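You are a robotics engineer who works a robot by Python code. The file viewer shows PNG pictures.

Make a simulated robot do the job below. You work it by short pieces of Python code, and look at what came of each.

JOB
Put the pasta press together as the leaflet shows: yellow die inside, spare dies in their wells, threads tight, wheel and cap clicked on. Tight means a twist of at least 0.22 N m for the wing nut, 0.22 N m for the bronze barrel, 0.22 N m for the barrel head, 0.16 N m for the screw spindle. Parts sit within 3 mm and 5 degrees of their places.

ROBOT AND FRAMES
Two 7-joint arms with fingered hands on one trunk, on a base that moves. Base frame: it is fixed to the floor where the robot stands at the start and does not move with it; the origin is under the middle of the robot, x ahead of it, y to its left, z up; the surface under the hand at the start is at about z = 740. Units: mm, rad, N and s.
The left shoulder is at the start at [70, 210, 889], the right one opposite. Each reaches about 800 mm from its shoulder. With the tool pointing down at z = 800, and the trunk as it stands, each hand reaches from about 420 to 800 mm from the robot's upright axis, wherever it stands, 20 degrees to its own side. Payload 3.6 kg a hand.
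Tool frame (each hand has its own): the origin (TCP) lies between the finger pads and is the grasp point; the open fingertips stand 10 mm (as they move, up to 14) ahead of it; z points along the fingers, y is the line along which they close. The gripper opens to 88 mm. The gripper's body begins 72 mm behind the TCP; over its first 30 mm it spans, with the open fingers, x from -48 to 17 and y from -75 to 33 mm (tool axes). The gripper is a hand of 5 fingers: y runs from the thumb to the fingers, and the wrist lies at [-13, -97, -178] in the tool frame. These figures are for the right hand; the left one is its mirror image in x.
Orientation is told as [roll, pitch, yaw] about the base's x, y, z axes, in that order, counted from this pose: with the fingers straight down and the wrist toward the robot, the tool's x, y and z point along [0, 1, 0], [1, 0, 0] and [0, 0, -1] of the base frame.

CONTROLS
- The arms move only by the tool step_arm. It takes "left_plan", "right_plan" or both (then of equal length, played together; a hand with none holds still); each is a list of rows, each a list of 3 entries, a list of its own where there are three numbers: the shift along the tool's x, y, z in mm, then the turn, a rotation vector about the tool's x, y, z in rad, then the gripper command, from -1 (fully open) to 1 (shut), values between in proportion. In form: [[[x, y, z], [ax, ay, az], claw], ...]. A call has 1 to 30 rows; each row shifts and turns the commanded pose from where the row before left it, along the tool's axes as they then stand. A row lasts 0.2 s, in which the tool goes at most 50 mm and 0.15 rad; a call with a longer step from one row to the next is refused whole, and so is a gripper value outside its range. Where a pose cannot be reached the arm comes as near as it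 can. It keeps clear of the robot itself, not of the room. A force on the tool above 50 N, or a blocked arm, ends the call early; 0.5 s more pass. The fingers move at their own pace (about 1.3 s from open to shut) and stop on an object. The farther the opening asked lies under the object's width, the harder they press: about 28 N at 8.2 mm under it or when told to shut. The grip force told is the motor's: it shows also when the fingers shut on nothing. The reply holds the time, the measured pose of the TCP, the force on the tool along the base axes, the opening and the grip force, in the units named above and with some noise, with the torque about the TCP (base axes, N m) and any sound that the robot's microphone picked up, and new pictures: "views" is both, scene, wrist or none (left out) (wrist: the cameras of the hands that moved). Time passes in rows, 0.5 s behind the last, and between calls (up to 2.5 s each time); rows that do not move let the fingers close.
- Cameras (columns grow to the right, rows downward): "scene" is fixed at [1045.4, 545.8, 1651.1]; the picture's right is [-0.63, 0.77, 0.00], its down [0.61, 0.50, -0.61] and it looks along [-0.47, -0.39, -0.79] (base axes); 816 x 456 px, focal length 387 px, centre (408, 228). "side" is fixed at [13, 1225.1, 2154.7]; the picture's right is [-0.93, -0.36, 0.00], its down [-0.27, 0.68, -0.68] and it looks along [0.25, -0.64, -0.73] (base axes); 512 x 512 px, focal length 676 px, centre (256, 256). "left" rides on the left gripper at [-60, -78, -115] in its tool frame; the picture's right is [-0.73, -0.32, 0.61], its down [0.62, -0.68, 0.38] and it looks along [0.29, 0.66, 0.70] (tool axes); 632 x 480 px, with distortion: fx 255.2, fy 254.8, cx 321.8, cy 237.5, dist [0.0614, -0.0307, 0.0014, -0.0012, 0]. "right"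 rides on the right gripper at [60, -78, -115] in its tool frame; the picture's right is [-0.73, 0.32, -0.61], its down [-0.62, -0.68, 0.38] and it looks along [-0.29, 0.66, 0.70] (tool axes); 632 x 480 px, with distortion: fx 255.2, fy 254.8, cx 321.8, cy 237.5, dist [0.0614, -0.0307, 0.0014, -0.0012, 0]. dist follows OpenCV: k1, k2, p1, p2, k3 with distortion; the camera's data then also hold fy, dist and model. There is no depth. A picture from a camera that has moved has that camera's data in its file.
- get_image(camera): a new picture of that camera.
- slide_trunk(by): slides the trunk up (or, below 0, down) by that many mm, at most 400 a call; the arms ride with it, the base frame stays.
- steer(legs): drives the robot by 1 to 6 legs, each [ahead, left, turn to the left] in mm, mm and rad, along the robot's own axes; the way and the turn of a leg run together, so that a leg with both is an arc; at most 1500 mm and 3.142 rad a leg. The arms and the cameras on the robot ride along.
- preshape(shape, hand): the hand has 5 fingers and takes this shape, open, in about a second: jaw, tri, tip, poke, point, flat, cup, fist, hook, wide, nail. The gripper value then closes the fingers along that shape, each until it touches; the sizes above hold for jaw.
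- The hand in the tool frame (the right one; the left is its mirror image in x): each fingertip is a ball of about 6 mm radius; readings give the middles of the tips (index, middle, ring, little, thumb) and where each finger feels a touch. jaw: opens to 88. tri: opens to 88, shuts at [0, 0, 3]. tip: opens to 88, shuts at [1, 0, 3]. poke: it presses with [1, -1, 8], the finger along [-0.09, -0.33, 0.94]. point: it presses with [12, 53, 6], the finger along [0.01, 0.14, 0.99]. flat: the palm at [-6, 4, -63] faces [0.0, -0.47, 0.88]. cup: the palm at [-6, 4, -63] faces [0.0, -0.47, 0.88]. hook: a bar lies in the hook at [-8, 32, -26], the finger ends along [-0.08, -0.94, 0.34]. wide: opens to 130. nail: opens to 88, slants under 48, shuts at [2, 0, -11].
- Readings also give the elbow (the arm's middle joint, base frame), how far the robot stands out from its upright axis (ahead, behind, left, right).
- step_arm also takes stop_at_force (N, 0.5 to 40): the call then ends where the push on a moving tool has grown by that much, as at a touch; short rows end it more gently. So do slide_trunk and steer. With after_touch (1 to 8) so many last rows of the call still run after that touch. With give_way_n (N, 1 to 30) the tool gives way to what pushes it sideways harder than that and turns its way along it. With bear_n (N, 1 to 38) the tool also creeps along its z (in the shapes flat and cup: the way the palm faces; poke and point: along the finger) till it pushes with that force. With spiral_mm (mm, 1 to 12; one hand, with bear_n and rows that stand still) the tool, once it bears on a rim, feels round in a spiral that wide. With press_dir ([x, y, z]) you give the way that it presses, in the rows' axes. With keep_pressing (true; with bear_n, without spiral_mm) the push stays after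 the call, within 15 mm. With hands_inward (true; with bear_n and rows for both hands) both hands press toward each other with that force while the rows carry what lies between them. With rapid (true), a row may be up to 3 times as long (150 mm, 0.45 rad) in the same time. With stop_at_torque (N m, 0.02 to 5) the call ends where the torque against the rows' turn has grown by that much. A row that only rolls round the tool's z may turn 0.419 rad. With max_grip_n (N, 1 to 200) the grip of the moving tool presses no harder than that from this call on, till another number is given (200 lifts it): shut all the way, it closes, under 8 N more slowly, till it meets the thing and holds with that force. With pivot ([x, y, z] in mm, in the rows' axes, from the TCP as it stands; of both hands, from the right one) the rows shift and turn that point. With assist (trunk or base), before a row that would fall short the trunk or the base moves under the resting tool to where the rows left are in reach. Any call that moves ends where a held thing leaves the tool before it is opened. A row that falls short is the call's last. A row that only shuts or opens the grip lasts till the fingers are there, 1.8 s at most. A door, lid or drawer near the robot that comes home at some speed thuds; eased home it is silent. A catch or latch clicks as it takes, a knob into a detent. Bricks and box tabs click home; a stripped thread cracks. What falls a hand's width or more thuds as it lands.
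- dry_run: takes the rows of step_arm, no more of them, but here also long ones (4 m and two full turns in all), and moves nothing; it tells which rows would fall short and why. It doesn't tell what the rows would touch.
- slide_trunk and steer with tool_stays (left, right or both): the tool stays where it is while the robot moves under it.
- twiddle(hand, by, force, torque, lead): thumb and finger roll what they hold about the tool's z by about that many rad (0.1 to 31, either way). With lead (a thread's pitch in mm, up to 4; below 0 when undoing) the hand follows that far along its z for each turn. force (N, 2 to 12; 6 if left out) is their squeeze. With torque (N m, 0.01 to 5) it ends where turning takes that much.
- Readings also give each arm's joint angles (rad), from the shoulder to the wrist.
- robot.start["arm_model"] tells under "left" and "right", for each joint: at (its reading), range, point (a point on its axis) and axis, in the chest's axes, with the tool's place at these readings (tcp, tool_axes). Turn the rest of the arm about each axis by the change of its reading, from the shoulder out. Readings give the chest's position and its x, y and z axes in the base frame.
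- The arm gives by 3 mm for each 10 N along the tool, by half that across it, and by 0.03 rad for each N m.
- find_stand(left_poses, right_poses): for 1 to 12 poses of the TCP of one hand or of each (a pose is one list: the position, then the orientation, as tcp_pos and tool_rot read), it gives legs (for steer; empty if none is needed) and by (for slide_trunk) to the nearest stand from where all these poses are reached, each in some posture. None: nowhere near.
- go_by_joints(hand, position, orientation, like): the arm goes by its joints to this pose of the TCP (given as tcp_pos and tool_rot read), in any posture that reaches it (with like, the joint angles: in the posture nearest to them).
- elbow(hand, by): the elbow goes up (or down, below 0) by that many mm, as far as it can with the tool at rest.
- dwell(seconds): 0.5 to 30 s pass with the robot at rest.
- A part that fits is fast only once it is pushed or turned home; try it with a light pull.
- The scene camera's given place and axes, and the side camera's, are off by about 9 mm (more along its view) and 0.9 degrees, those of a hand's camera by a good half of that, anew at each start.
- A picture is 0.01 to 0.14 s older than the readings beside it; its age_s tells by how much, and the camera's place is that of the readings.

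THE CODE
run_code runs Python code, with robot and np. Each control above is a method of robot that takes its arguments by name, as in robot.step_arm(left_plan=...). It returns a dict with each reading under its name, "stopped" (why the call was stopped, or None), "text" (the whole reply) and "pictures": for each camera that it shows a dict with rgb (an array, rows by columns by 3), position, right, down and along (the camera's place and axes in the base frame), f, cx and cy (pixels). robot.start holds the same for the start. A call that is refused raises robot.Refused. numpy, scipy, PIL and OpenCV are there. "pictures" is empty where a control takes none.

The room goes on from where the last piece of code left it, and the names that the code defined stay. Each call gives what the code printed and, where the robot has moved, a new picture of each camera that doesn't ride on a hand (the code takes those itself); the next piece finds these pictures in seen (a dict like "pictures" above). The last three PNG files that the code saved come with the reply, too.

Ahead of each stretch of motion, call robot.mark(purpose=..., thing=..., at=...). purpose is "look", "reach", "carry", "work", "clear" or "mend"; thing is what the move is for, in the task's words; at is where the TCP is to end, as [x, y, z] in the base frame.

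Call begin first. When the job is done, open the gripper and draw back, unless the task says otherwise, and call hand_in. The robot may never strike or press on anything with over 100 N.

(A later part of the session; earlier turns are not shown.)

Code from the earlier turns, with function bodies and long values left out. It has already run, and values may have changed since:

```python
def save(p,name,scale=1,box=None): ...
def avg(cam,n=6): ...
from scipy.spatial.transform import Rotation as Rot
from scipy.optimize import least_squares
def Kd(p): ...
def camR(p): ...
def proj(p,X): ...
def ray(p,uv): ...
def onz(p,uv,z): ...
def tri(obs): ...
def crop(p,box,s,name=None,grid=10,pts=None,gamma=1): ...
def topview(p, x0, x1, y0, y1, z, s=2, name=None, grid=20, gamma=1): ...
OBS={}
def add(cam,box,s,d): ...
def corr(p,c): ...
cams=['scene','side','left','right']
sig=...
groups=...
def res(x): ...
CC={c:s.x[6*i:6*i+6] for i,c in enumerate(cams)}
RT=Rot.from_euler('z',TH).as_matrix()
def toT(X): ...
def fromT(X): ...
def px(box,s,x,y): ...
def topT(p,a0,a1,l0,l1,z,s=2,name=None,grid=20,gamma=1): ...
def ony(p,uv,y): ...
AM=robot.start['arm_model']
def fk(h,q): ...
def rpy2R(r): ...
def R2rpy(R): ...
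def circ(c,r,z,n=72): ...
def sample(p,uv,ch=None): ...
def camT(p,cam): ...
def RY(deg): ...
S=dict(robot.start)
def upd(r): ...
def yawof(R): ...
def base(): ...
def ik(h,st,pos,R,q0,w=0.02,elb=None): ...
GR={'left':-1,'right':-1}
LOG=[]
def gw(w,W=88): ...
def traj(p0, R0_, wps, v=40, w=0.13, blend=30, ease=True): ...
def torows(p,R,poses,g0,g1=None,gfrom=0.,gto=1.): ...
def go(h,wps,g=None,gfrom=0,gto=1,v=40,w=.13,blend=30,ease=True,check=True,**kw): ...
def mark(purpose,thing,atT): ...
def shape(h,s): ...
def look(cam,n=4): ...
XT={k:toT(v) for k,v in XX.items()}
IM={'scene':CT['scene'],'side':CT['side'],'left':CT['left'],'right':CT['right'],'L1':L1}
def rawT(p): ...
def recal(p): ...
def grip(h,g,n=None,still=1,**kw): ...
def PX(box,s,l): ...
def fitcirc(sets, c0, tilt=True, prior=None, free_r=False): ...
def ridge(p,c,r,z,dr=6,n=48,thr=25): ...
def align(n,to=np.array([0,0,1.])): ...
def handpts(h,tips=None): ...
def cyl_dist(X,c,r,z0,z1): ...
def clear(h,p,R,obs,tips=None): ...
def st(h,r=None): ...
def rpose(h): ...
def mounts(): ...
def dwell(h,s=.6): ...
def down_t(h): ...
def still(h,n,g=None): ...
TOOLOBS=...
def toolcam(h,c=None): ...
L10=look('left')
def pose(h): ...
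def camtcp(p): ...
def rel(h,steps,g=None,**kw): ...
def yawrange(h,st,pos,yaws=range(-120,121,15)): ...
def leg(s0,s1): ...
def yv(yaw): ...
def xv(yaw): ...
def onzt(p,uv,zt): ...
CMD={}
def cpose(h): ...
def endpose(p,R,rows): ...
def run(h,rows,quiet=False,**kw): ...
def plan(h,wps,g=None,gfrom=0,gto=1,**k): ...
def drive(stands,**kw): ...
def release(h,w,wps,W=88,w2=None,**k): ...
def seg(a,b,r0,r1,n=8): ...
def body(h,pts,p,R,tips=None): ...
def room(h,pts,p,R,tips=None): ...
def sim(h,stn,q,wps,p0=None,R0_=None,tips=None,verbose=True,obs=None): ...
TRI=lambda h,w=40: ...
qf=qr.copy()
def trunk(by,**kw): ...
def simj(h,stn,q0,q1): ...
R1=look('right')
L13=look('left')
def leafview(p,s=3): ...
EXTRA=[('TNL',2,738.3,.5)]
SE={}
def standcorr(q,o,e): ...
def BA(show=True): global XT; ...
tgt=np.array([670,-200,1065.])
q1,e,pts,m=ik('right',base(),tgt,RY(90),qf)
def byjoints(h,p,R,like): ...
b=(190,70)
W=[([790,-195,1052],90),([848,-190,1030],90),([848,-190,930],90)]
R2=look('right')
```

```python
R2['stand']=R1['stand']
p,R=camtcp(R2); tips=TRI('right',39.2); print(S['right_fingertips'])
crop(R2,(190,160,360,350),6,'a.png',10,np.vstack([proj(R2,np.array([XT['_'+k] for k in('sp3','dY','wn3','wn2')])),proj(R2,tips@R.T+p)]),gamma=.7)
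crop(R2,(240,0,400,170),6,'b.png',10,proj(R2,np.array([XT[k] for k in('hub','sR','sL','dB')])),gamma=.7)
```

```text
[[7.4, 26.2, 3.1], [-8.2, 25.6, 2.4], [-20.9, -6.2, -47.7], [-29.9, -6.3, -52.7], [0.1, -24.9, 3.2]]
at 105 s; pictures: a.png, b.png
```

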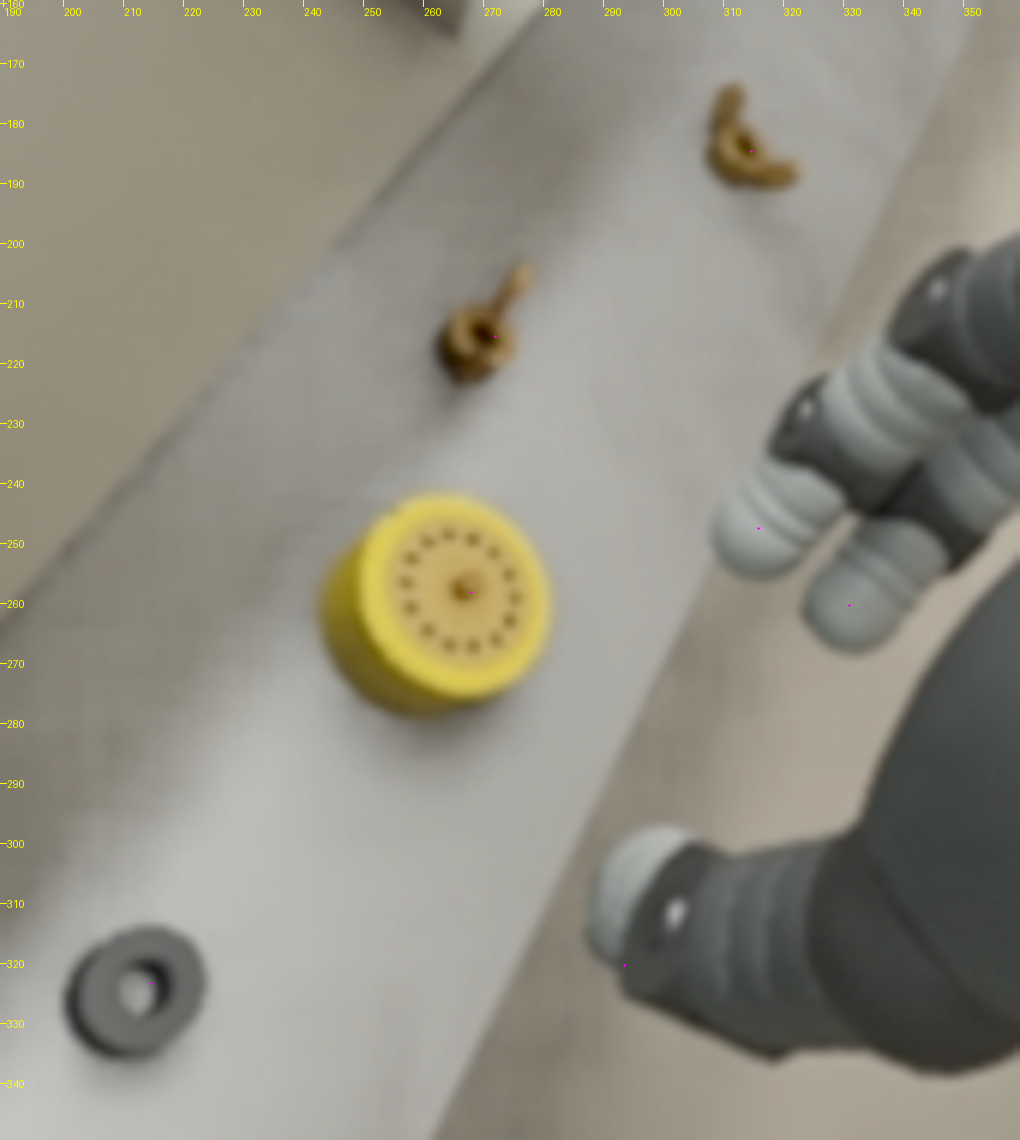

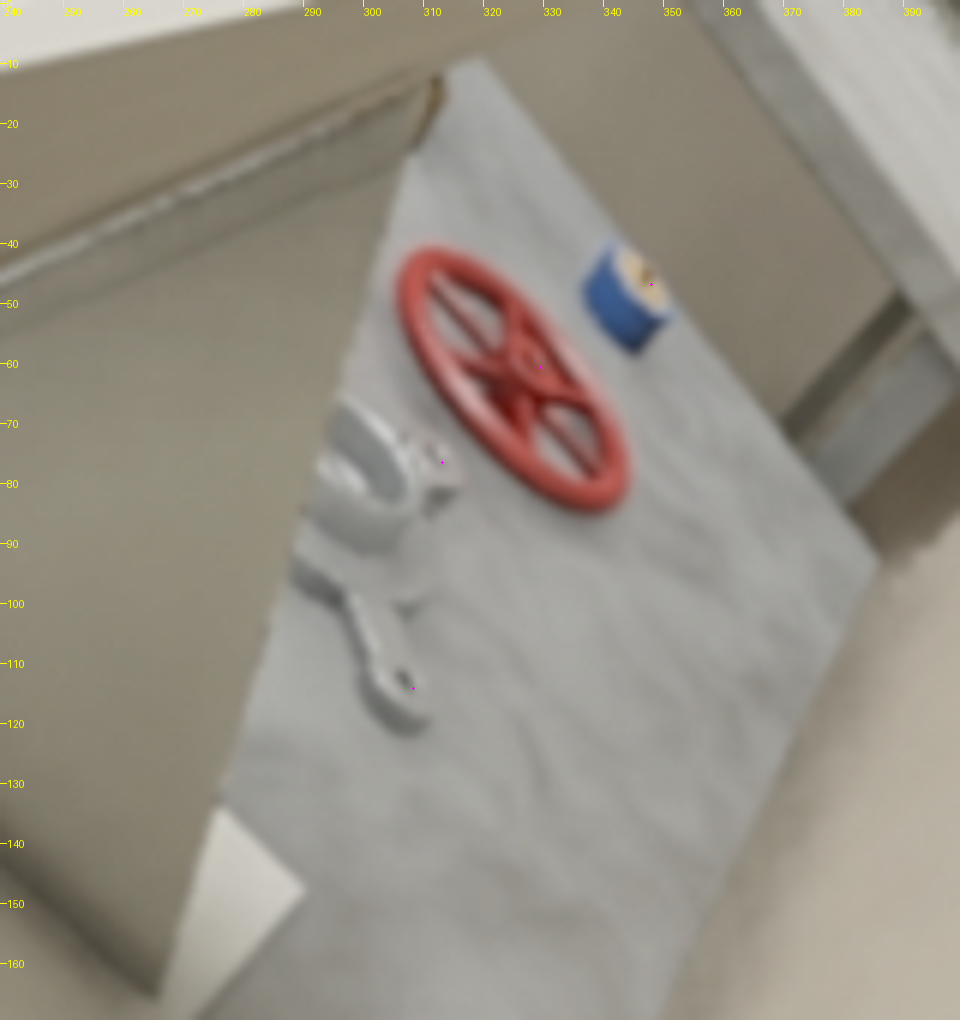

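```python
c=onz(R2,px((190,160),6,143,990),750.3); print(c)
t=c[:2]-2.5*yv(90)
r=go('right',[([*t,860],90),([*t,795],90)],g=gw(40),v=35)
R3=look('right'); R3['stand']=R1['stand']; crop(R3,(230,80,430,340),5,'a.png',10,proj(R3,circ(c,10.8,750.3,24)),gamma=.7)
```

```text
[ 844.83 -191.5   750.3 ]
right: p=[ 843.8 -194.2  795.9] yaw=89.8 tilt=[0.1 0. ] w=40.2 gf=0.1 F=[-0.4  0.2 -0.8] T=[-0.013, 0.006, -0.01] elb=[ 811. -583.  990.] q=[2.101, 1.438, -2.169, 1.422, 1.679, -0.864, -0.056]
   >> None ['right zturn: [1.571, -0.873]']
at 106 s; pictures: scene, side, a.png
```

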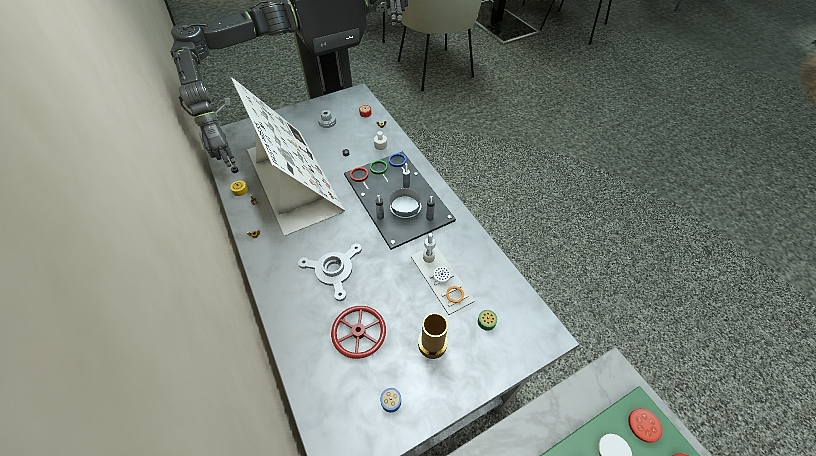

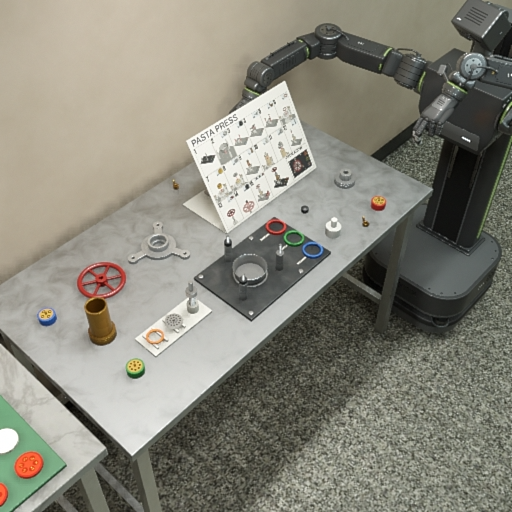

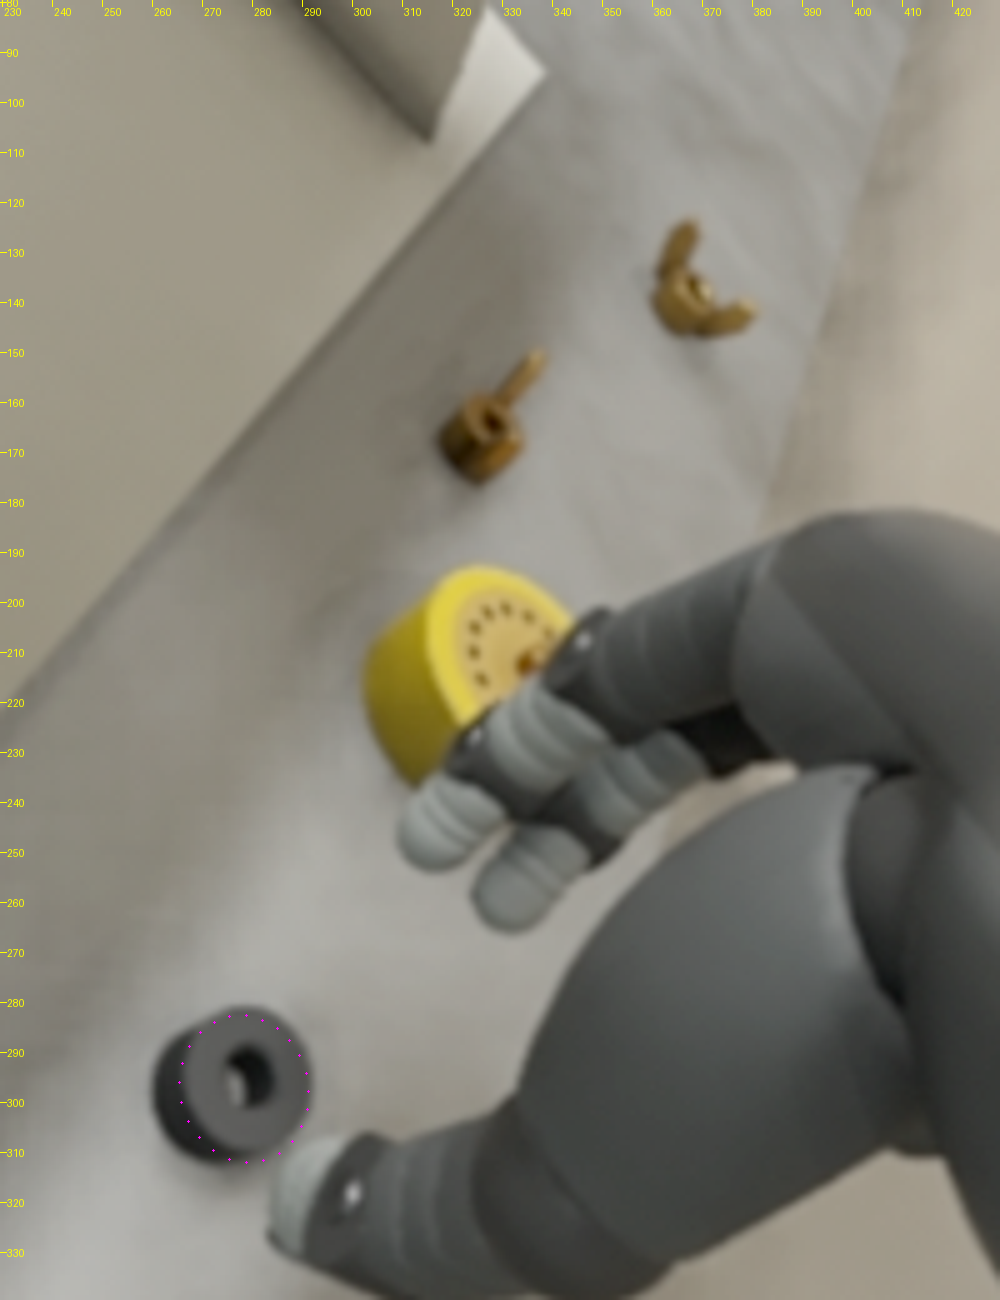

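```python
c=onz(R3,px((230,80),5,248,1080),750.3); print(c)
t=c[:2]-2.5*yv(90)
r=go('right',[([*t,772],90),([*t,750.3],90)],g=gw(36),v=15,blend=8)
r=grip('right',gw(12),10,still=2)
PR=XT['tR'][:2]
if 15<S['right_gripper_width']<26:
    mark('carry','rubber spacer',[*PR,826])
    W=[([*t,830],90),([849,-192,930],90),([848,-195,1035],90),([780,-200,1060],90),([540,-210,1045],90)]
    sim('right',base(),np.array(S['right_joint angles']),W)
    r=go('right',W,v=38)
QL=np.array(AM['left']['at'])
def yawrange(h,st,pos,yaws=range(-135,136,15)):
    out=[]
    for y in yaws:
        qq,e,pts,m=ik(h,st,pos,RY(y),QL,w=.02)
        if e<.5 and m.min()>.08: out.append(y)
    return (out[0],out[-1]) if out else None
for stn in [(40,250,10,972),(20,220,0,972),(20,220,-10,972),(0,250,0,972)]:
    print(stn,'R:',{k:yawrange('right',stn,v) for k,v in {'R':[383,147,870],'R2':[383,147,826]}.items()},'L:',{k:yawrange('left',stn,v) for k,v in {'sp':[699,318,762],'press':[426,221,880]}.items()})
```

```text
[ 844.49 -190.44  750.3 ]
right: p=[ 845.  -193.5  750. ] yaw=89.8 tilt=[ 0. -0.] w=35.9 gf=0.1 F=[-0.4 -0.1  0.6] T=[-0.015, 0.037, 0.0] elb=[ 813. -576.  985.] q=[1.983, 1.419, -2.192, 1.401, 1.712, -0.724, -0.075]
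   >> None ['right zturn: [1.745, -1.047]']
right: p=[ 845.  -193.5  749.9] yaw=89.8 tilt=[ 0.1 -0. ] w=14.8 gf=9.9 F=[-0.7 -0.2  0.3] T=[-0.017, 0.015, 0.01] elb=[ 813. -576.  985.] q=[1.983, 1.419, -2.192, 1.401, 1.712, -0.724, -0.073]
   >> None ['right_mean force: [-0.11, 0.14, 0.11]', 'right_touch: [[6.1, 9.8, 3.8], [-5.1, 10.7, 2.9], -, -, [-0.2, -9.8, 1.8]]', 'right zturn: [1.745, -1.047]']
   tips [[6.5, 13.6, 4.4], [-7.2, 12.8, 2.6], [-21.1, -6.3, -52.0], [-29.7, -7.2, -56.7], [-0.4, -13.7, 2.4]]
(40, 250, 10, 972) R: {'R': (105, 120), 'R2': (105, 135)} L: {'sp': (-60, 45), 'press': (-120, 45)}
(20, 220, 0, 972) R: {'R': (-90, 120), 'R2': (-90, 135)} L: {'sp': (-75, 45), 'press': (-120, 45)}
(20, 220, -10, 972) R: {'R': (-75, 120), 'R2': (-75, 120)} L: {'sp': (-90, 45), 'press': (-120, 60)}
(0, 250, 0, 972) R: {'R': (-90, 120), 'R2': (-75, 120)} L: {'sp': (-60, 45), 'press': (-120, 30)}
at 110 s; pictures: scene, side
```

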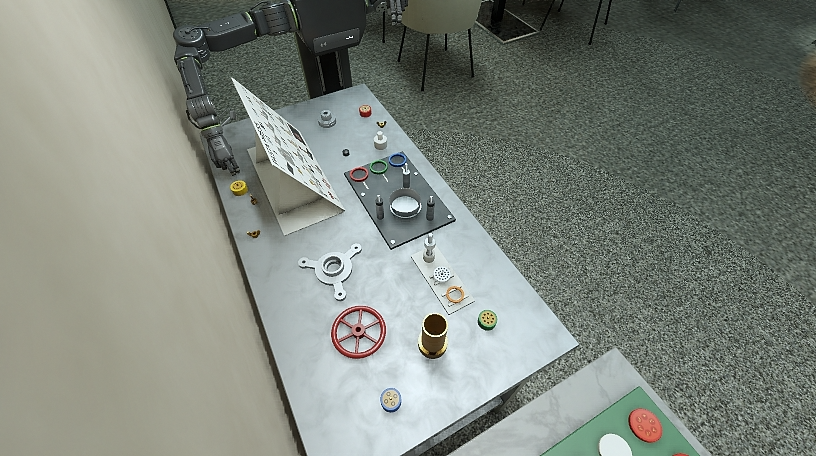

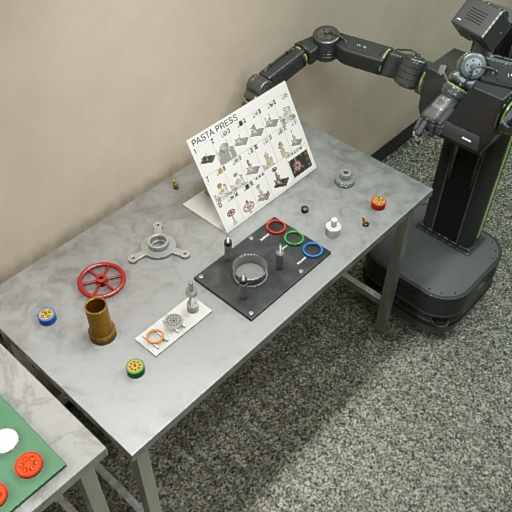

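```python
mark('carry','rubber spacer',[*PR,826])
W=[([*t,830],90),([849,-192,930],90),([848,-195,1035],90),([780,-200,1060],90),([530,-215,1045],90)]
sim('right',base(),np.array(S['right_joint angles']),W)
r=go('right',W,v=38)
M1=(10,215,0)
r=drive([(70,-770,80),(-45,-380,40),M1]); st('right'); st('left')
t2=PR-1.5*yv(25)
W=[([400,130,930],22),([*t2,900],25),([*t2,868],25)]
sim('right',base(),np.array(S['right_joint angles']),W)
r=go('right',W,blend=40)
R4=look('right'); crop(R4,(210,200,370,360),7,'a.png',10,proj(R4,circ(PR,11,813,12)),gamma=.7)
```

```text
ikerr 0.0 margin 0.00 | leaf hand/arm 24 71 | wall hand/arm 20 27 elbow [ 730. -523. 1147.] q [ 2.58  0.89 -2.07  1.79  1.76 -1.32  0.82] end [  0.1 193.7 207.2 339.  144.6]
right: p=[ 530.  -215.6 1047.4] yaw=90.1 tilt=[-0.4 -0.1] w=14.9 gf=10.1 F=[0.5 0.2 0.6] T=[-0.039, 0.071, -0.02] elb=[ 733. -527. 1151.] q=[2.62, 0.88, -2.093, 1.801, 1.784, -1.312, 0.826]
   >> None ['right_touch: [[5.8, 10.4, 2.7], [-4.9, 10.1, 2.2], -, -, [0.3, -9.6, 2.4]]', 'right zturn: [0.873, -1.396]']
base [ -1.  223.5   1.4 971.4] None []
right: p=[ 504.4    4.7 1046.5] yaw=1.6 tilt=[-0.2  0.4] w=15.3 gf=10.0 F=[ 0.1  0.1 -0.2] T=[0.002, -0.032, 0.01] elb=[ 200. -207. 1150.] q=[2.62, 0.88, -2.091, 1.801, 1.784, -1.312, 0.824]
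left: p=[ 466.3  316.2 1078. ] yaw=-9.3 tilt=[-0.1  0.1] w=57.8 gf=0.1 F=[-0.3 -0.1  0.3] T=[0.008, 0.035, 0.03] elb=[ 211.  585. 1200.] q=[2.611, 0.586, -1.939, 1.766, 1.925, -1.285, 0.929]
ikerr 0.0 margin 0.03 | leaf hand/arm 218 364 | wall hand/arm 402 492 elbow [ 248. -179. 1137.] q [ 2.41  0.78 -2.12  2.48  1.34 -0.97  1.37] end [  0.  225.  364.1 501.2 588.2]
right: p=[381.4 146.9 868.5] yaw=25.0 tilt=[-0.   0.1] w=15.4 gf=10.6 F=[0.3 0.6 0.1] T=[0.007, -0.019, 0.01] elb=[ 245. -179. 1144.] q=[2.428, 0.759, -2.117, 2.489, 1.34, -0.958, 1.395]
   >> None ['right_touch: [[6.4, 9.4, 2.9], [-5.1, 10.3, 2.9], -, -, [1.4, -9.6, 1.3]]', 'right zturn: [2.269, -2.443]']
at 124 s; pictures: scene, side, a.png
```

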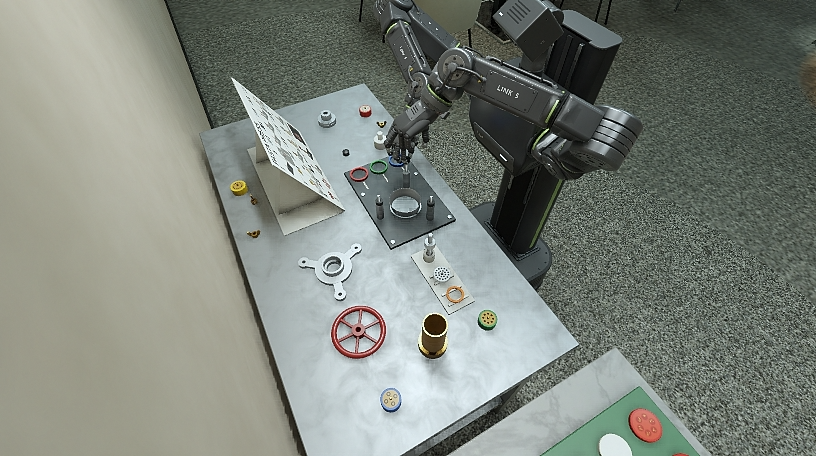

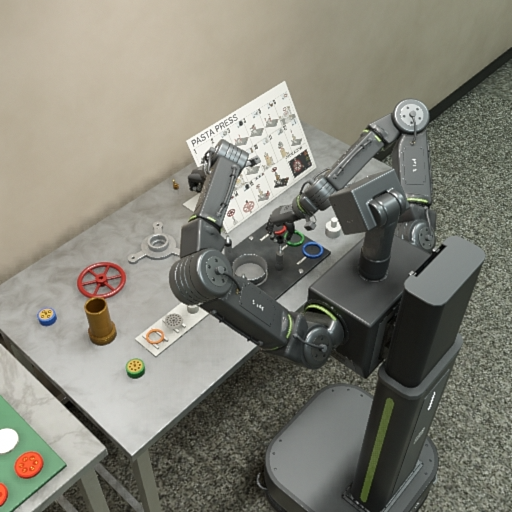

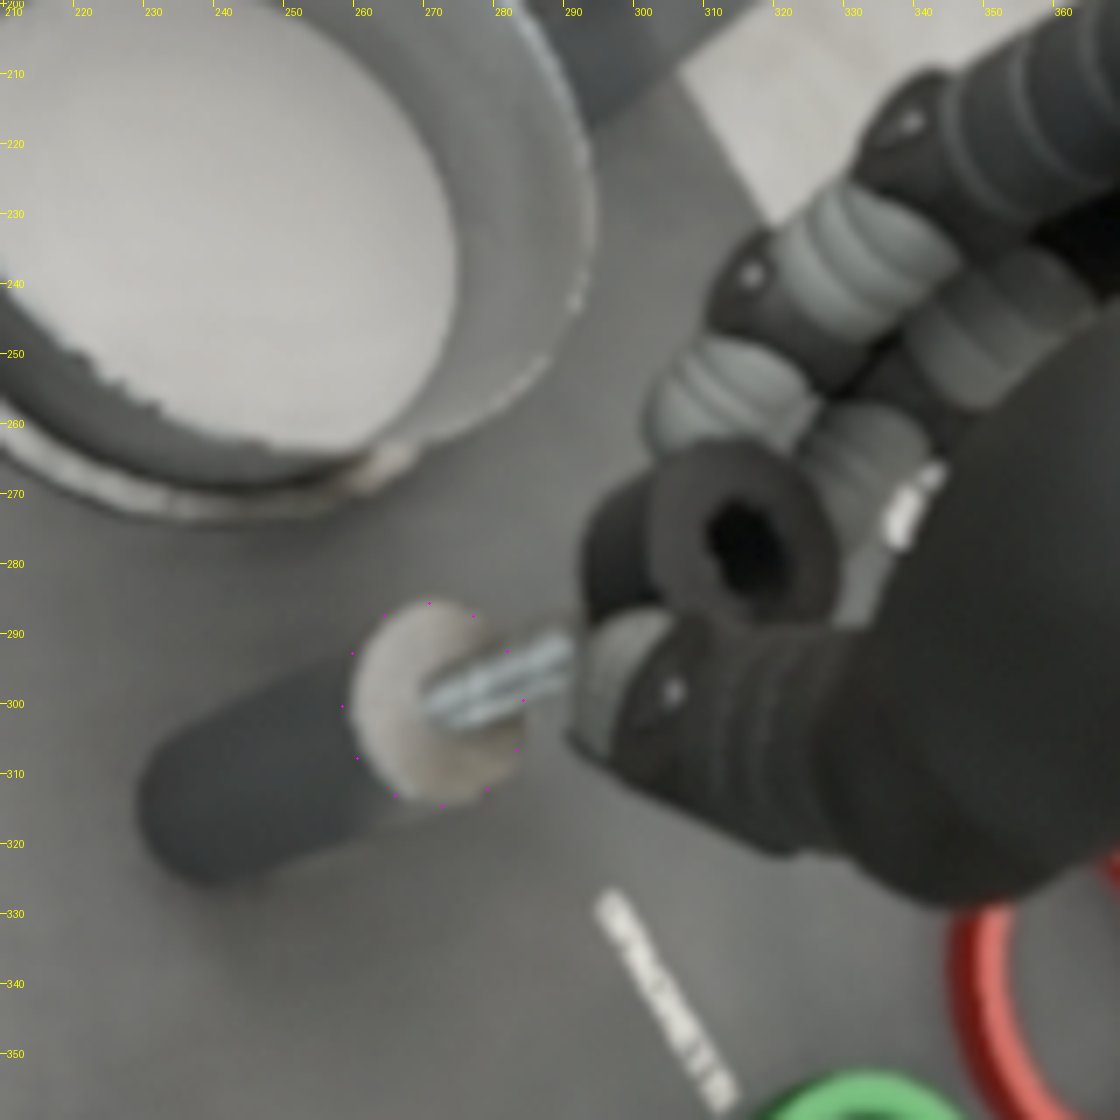

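```python
b=(210,200)
X,Xt=onzt(R4,px(b,7,748,549),0); cf=onz(R4,px(b,7,438,701),813); print(X,Xt,cf)
d=(cf-X)[:2]; print(d)
def rel(h,steps,g=None,**kw):
    p,R=cpose(h); poses=[(p+np.array(s,float),R) for s in steps]
    return run(h,torows(p,R,poses,GR[h],g),**kw)
r=rel('right',[[*(d*.6),-2],[*d,-5]]+[[*d,-z] for z in (8,10,12,14,17,21,26,31,36,39,41,43,45,47)],stop_at_force=4)
p=look('right'); crop(p,(210,200,370,360),5,'a.png',10,gamma=.7)
```

```text
[385.97 148.15 868.65] [-1.    4.08 -0.  ] [384.02 147.32 813.  ]
[-1.94 -0.83]
right: p=[382.1 146.  833.1] yaw=25.0 tilt=[-0.  0.] w=15.2 gf=9.4 F=[-1.  -0.9  0.5] T=[-0.004, 0.009, 0.01] elb=[ 266. -179. 1124.] q=[2.323, 0.747, -2.159, 2.519, 1.155, -0.963, 1.496]
   >> None ['right_touch: [[5.1, 9.9, 3.0], [-5.0, 9.9, 4.2], -, -, [0.6, -9.5, 2.1]]', 'right hand out of reach, approached as far as the arm can: row 12 (row 12: joint 4 at its end (1 is at the shoulder); short by 4.0 mm and 0.0 rad)', 'right zturn: [2.443, -2.618]']
at 126 s; pictures: scene, side, a.png
```

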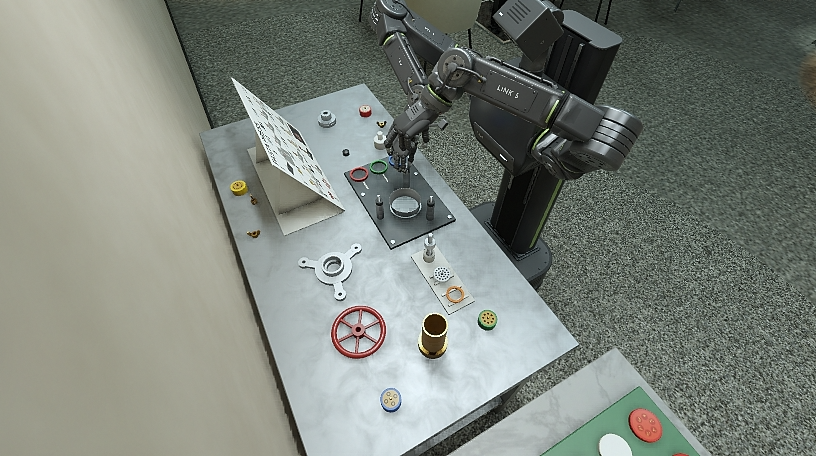

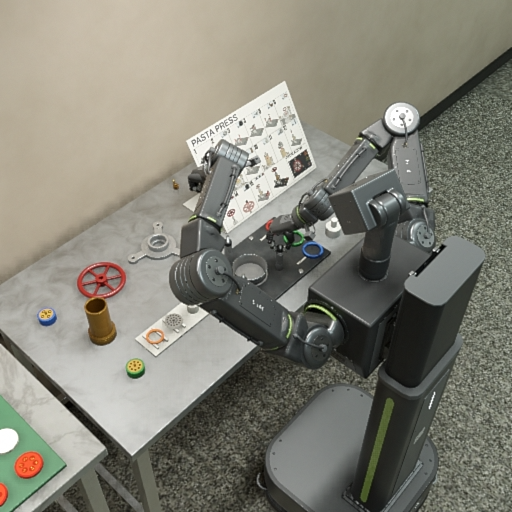

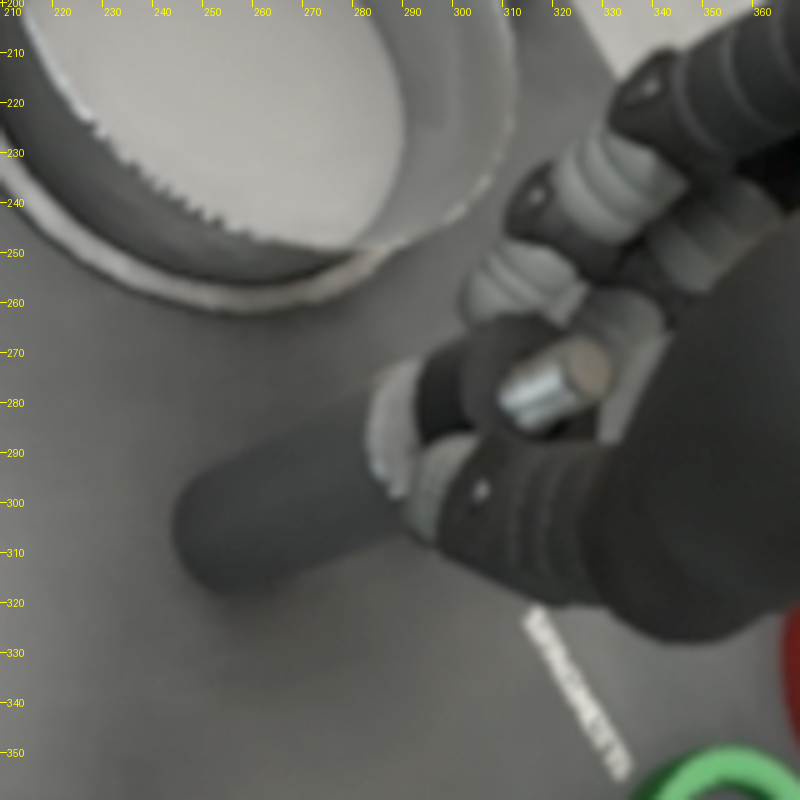

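```python
CMD.pop('right',None)
p,R=pose('right'); stud=p[:2]+3*yv(25)
r=go('right',[([*(stud-3*yv(48)),824.5],48)],v=3,ease=False,stop_at_force=4)
mark('clear','rubber spacer',[440,-100,980])
r=release('right',38,[(70,None),([440,-100,980],0)],blend=40,w2=44)
S5=look('scene',8);D5=look('side',8)
crop(S5,(365,150,445,230),10,'a.png',10,gamma=.7)
L14=look('left'); save(L14,'b.png',2)
R5=look('right'); save(R5,'c.png',2)
```

```text
right: p=[382.9 145.  824.9] yaw=48.1 tilt=[-0.3 -0.2] w=16.7 gf=9.7 F=[-2.9  1.   0.9] T=[0.041, 0.005, 0.01] elb=[ 256. -205. 1099.] q=[2.267, 0.866, -2.19, 2.449, 1.3, -0.724, 0.887]
   >> None ['right_touch: [[5.8, 10.6, 3.4], [-5.1, 9.9, 3.3], -, -, [1.4, -10.5, 1.8]]', 'right zturn: [0.349, -2.443]']
right: p=[ 439.3 -101.5  980.4] yaw=0.1 tilt=[-0.2 -0. ] w=43.4 gf=0.1 F=[ 0.6 -0.3 -0.4] T=[0.0, 0.0, -0.02] elb=[ 126. -280. 1053.] q=[2.838, 1.344, -2.293, 2.103, 1.62, -1.415, 0.721]
   >> None ['right zturn: [0.175, -1.222]']
at 132 s; pictures: scene, side, a.png, b.png, c.png
```

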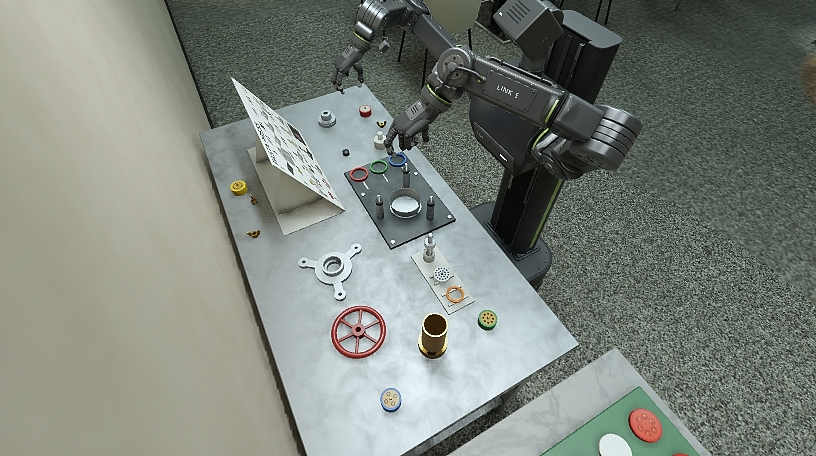

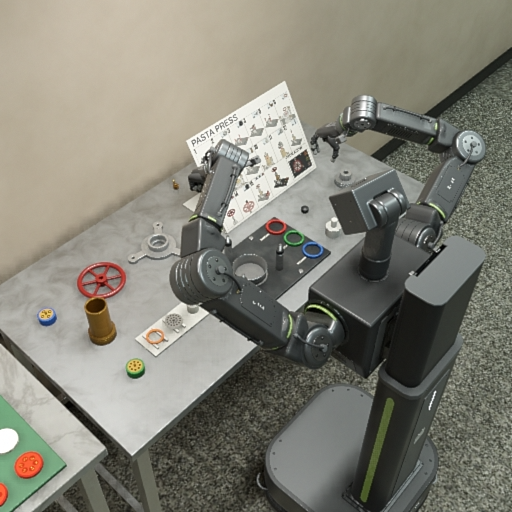

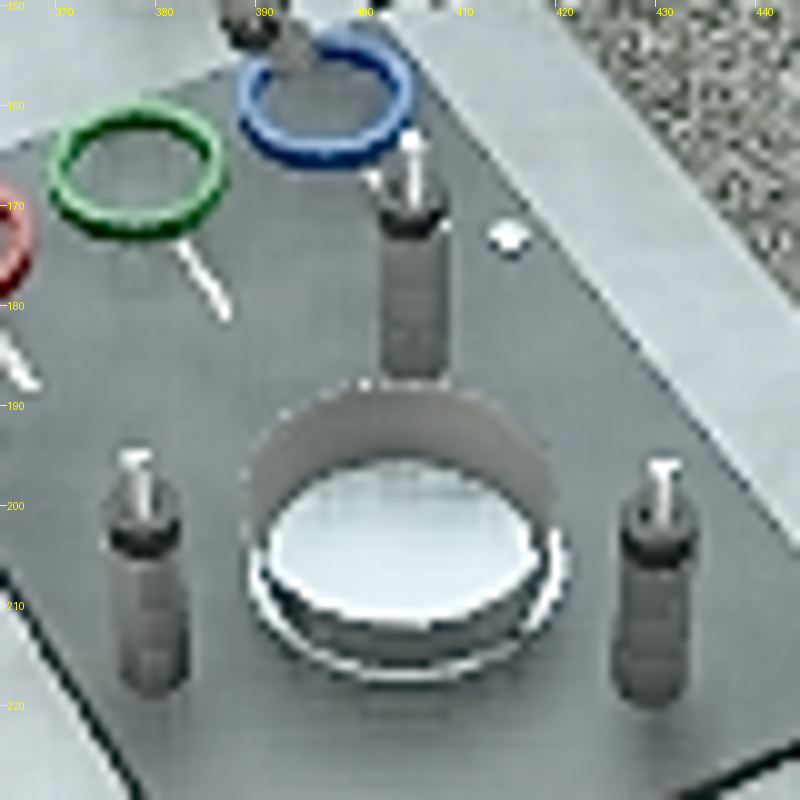

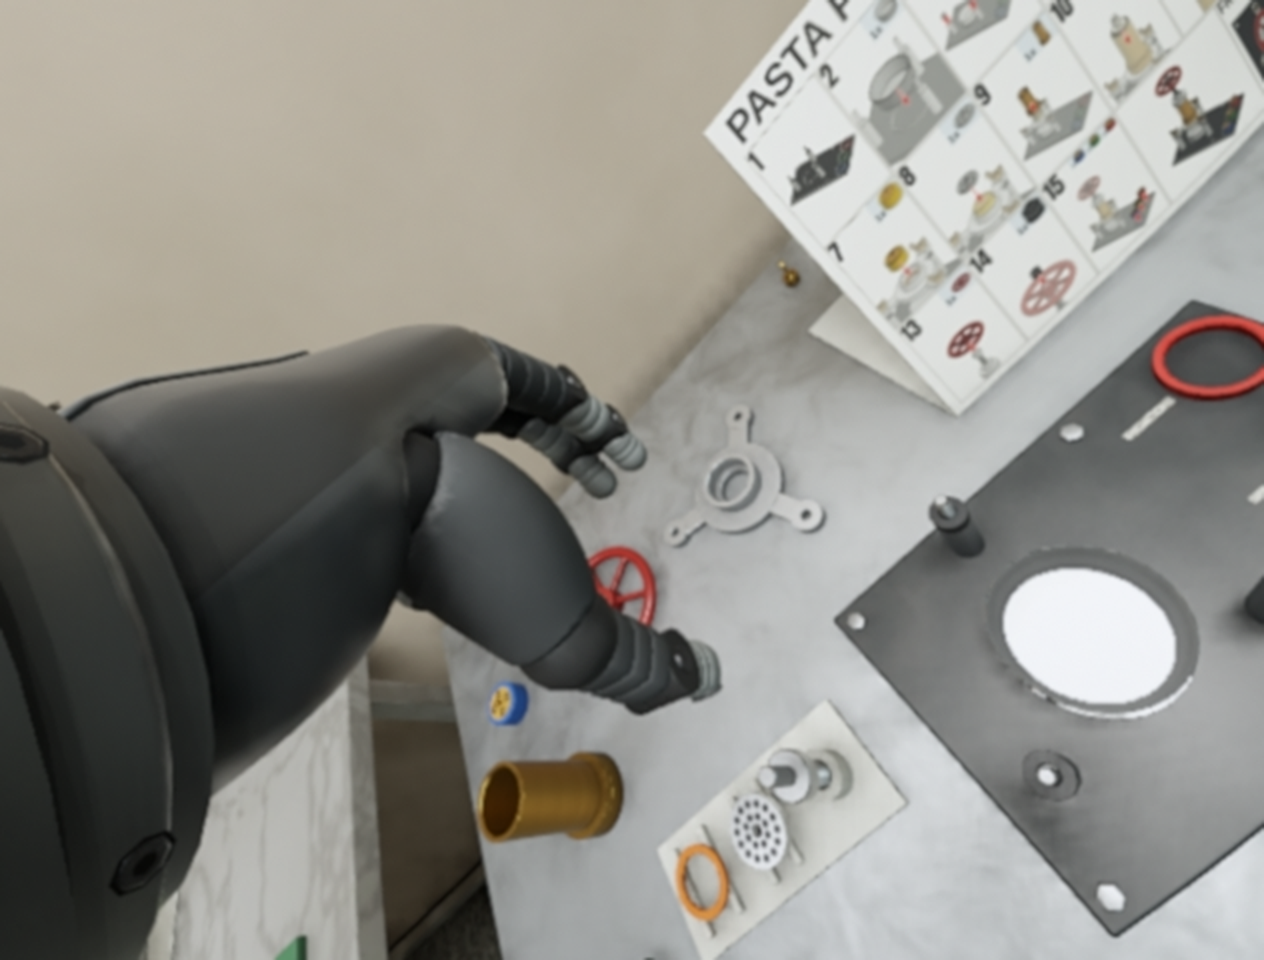

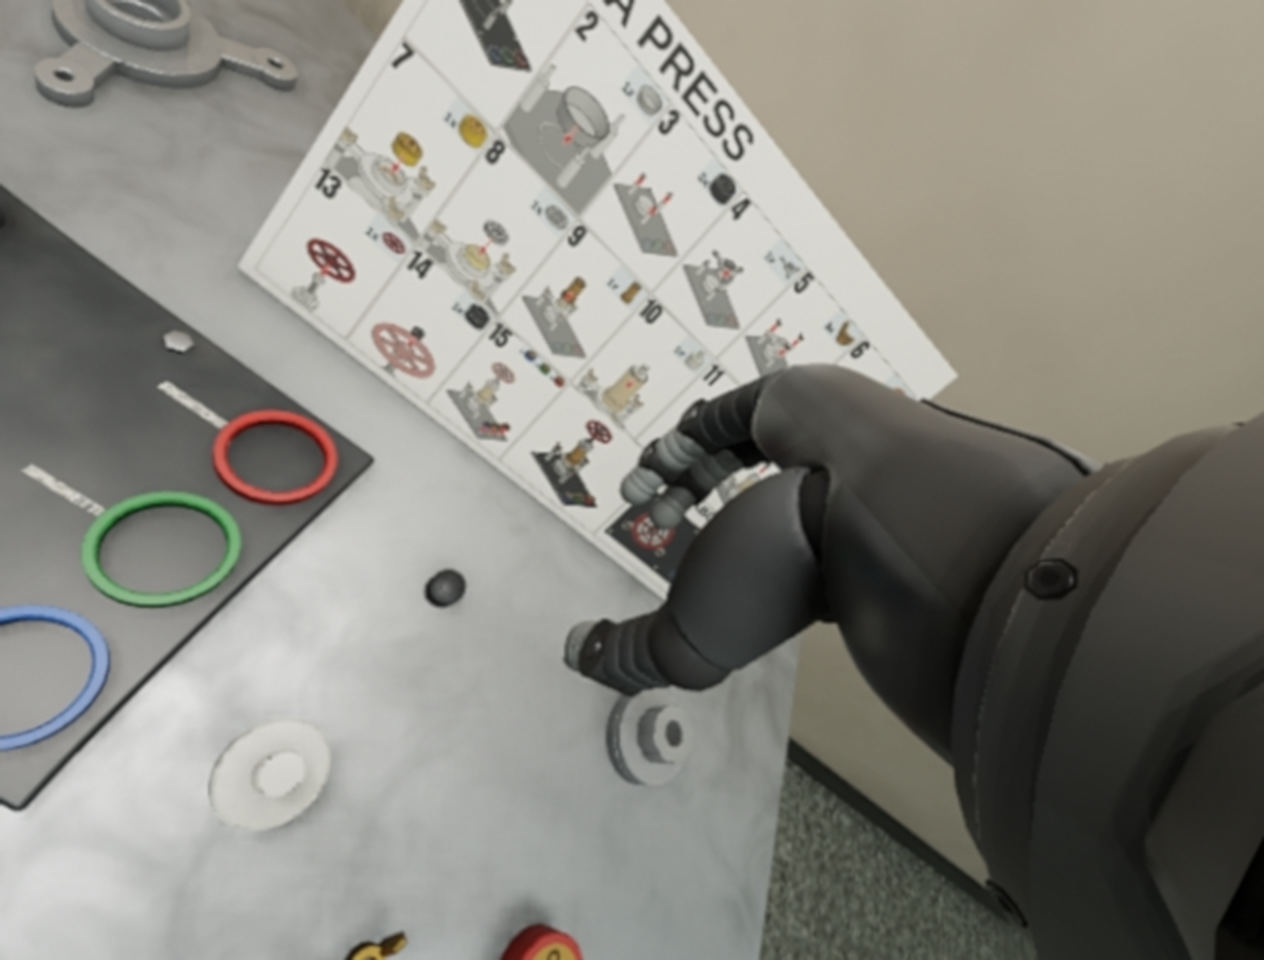

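```python
CEN=np.mean([XT[k][:2] for k in('fF','fL','fR')],0); print(CEN)
for p,bx,nm in [(R4,(150,130,330,290),'a.png'),(L10,(385,130,565,290),'b.png'),(L14,(480,260,610,370),'c.png')]:
    recal(p); crop(p,bx,6,nm,10,proj(p,np.vstack([circ(CEN,47,780.5,36),circ(CEN,41.2,752,36),circ(CEN,46.3,753.5,36)])),gamma=.7)
```

```text
[425.72 220.87]
at 132 s; pictures: a.png, b.png, c.png
```

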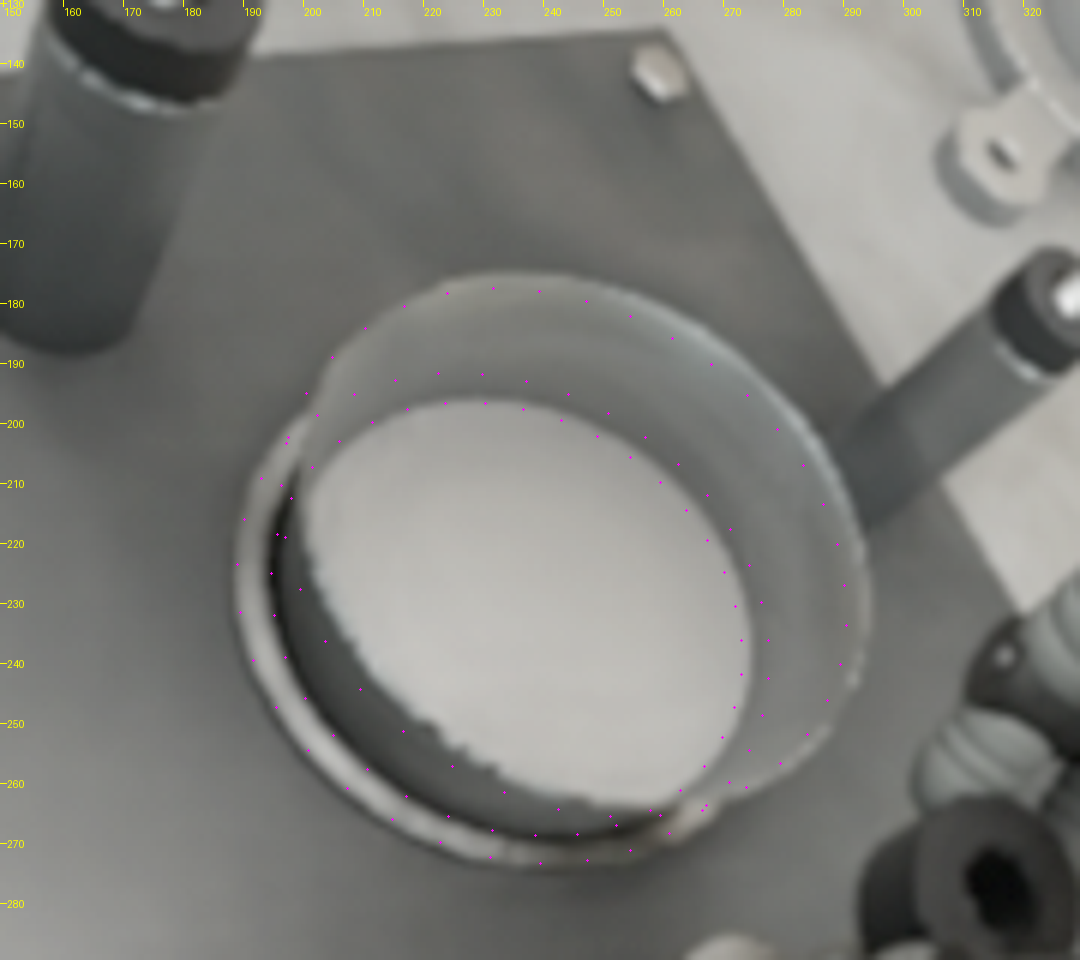

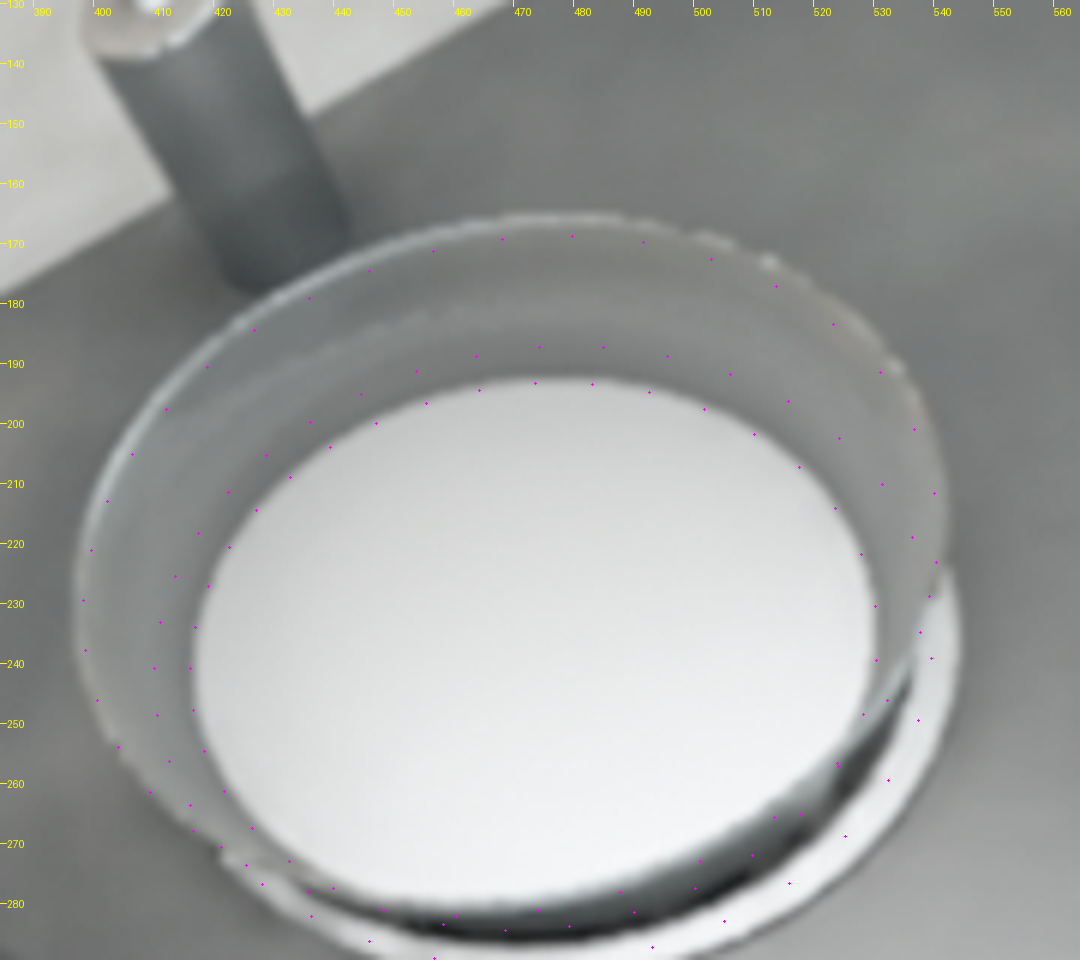

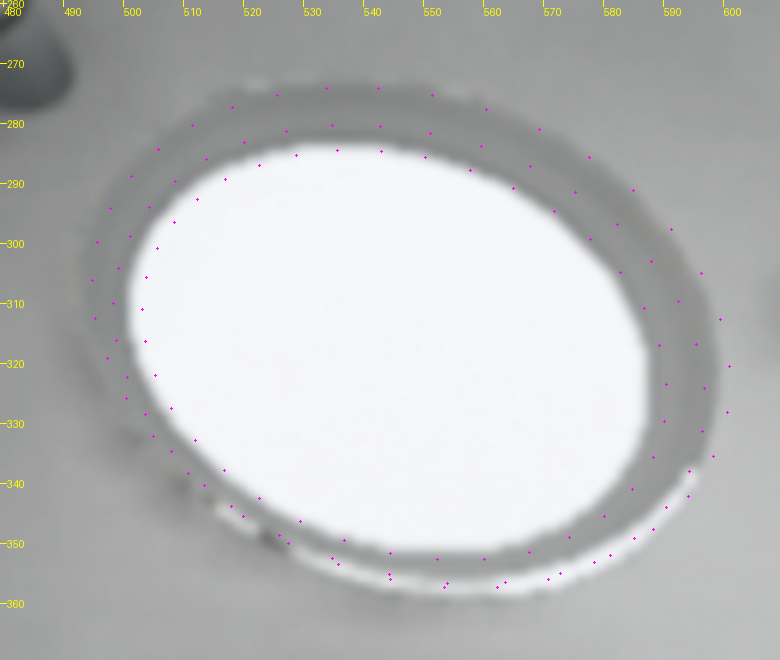

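```python
SPC=np.mean([XT[k] for k in('sN','sR','sL')],0); print(SPC)
mark('reach','bracket (spider)',[*SPC[:2],761])
W=[([660,318,900],-22),([*SPC[:2],825],-25)]
sim('left',base(),np.array(S['left_joint angles']),W+[([*SPC[:2],761],-25)])
r=go('left',W,g=-1,blend=50)
L15=look('left'); crop(L15,(230,120,540,430),4,'a.png',10,proj(L15,np.vstack([[XT[k] for k in('sN','sR','sL')],circ(SPC,30,765,24)])),gamma=.8)
```

```text
[699.14 318.29 750.33]
ikerr 0.0 margin 0.17 | leaf hand/arm 144 197 | wall hand/arm 184 271 elbow [ 364.  505. 1002.] q [ 1.71  0.29 -2.02  0.97  1.78 -0.68  0.23] end [  0.5 144.8 197.  184.4 271.4]
left: p=[700.7 318.5 825.6] yaw=-25.0 tilt=[-0.2  0.1] w=88.0 gf=0.0 F=[ 0.2 -0.6 -0.3] T=[-0.049, -0.041, -0.01] elb=[ 358.  512. 1031.] q=[1.806, 0.323, -1.95, 0.995, 1.799, -0.812, 0.209]
   >> None ['left zturn: [0.524, -1.396]']
at 134 s; pictures: scene, side, a.png
```

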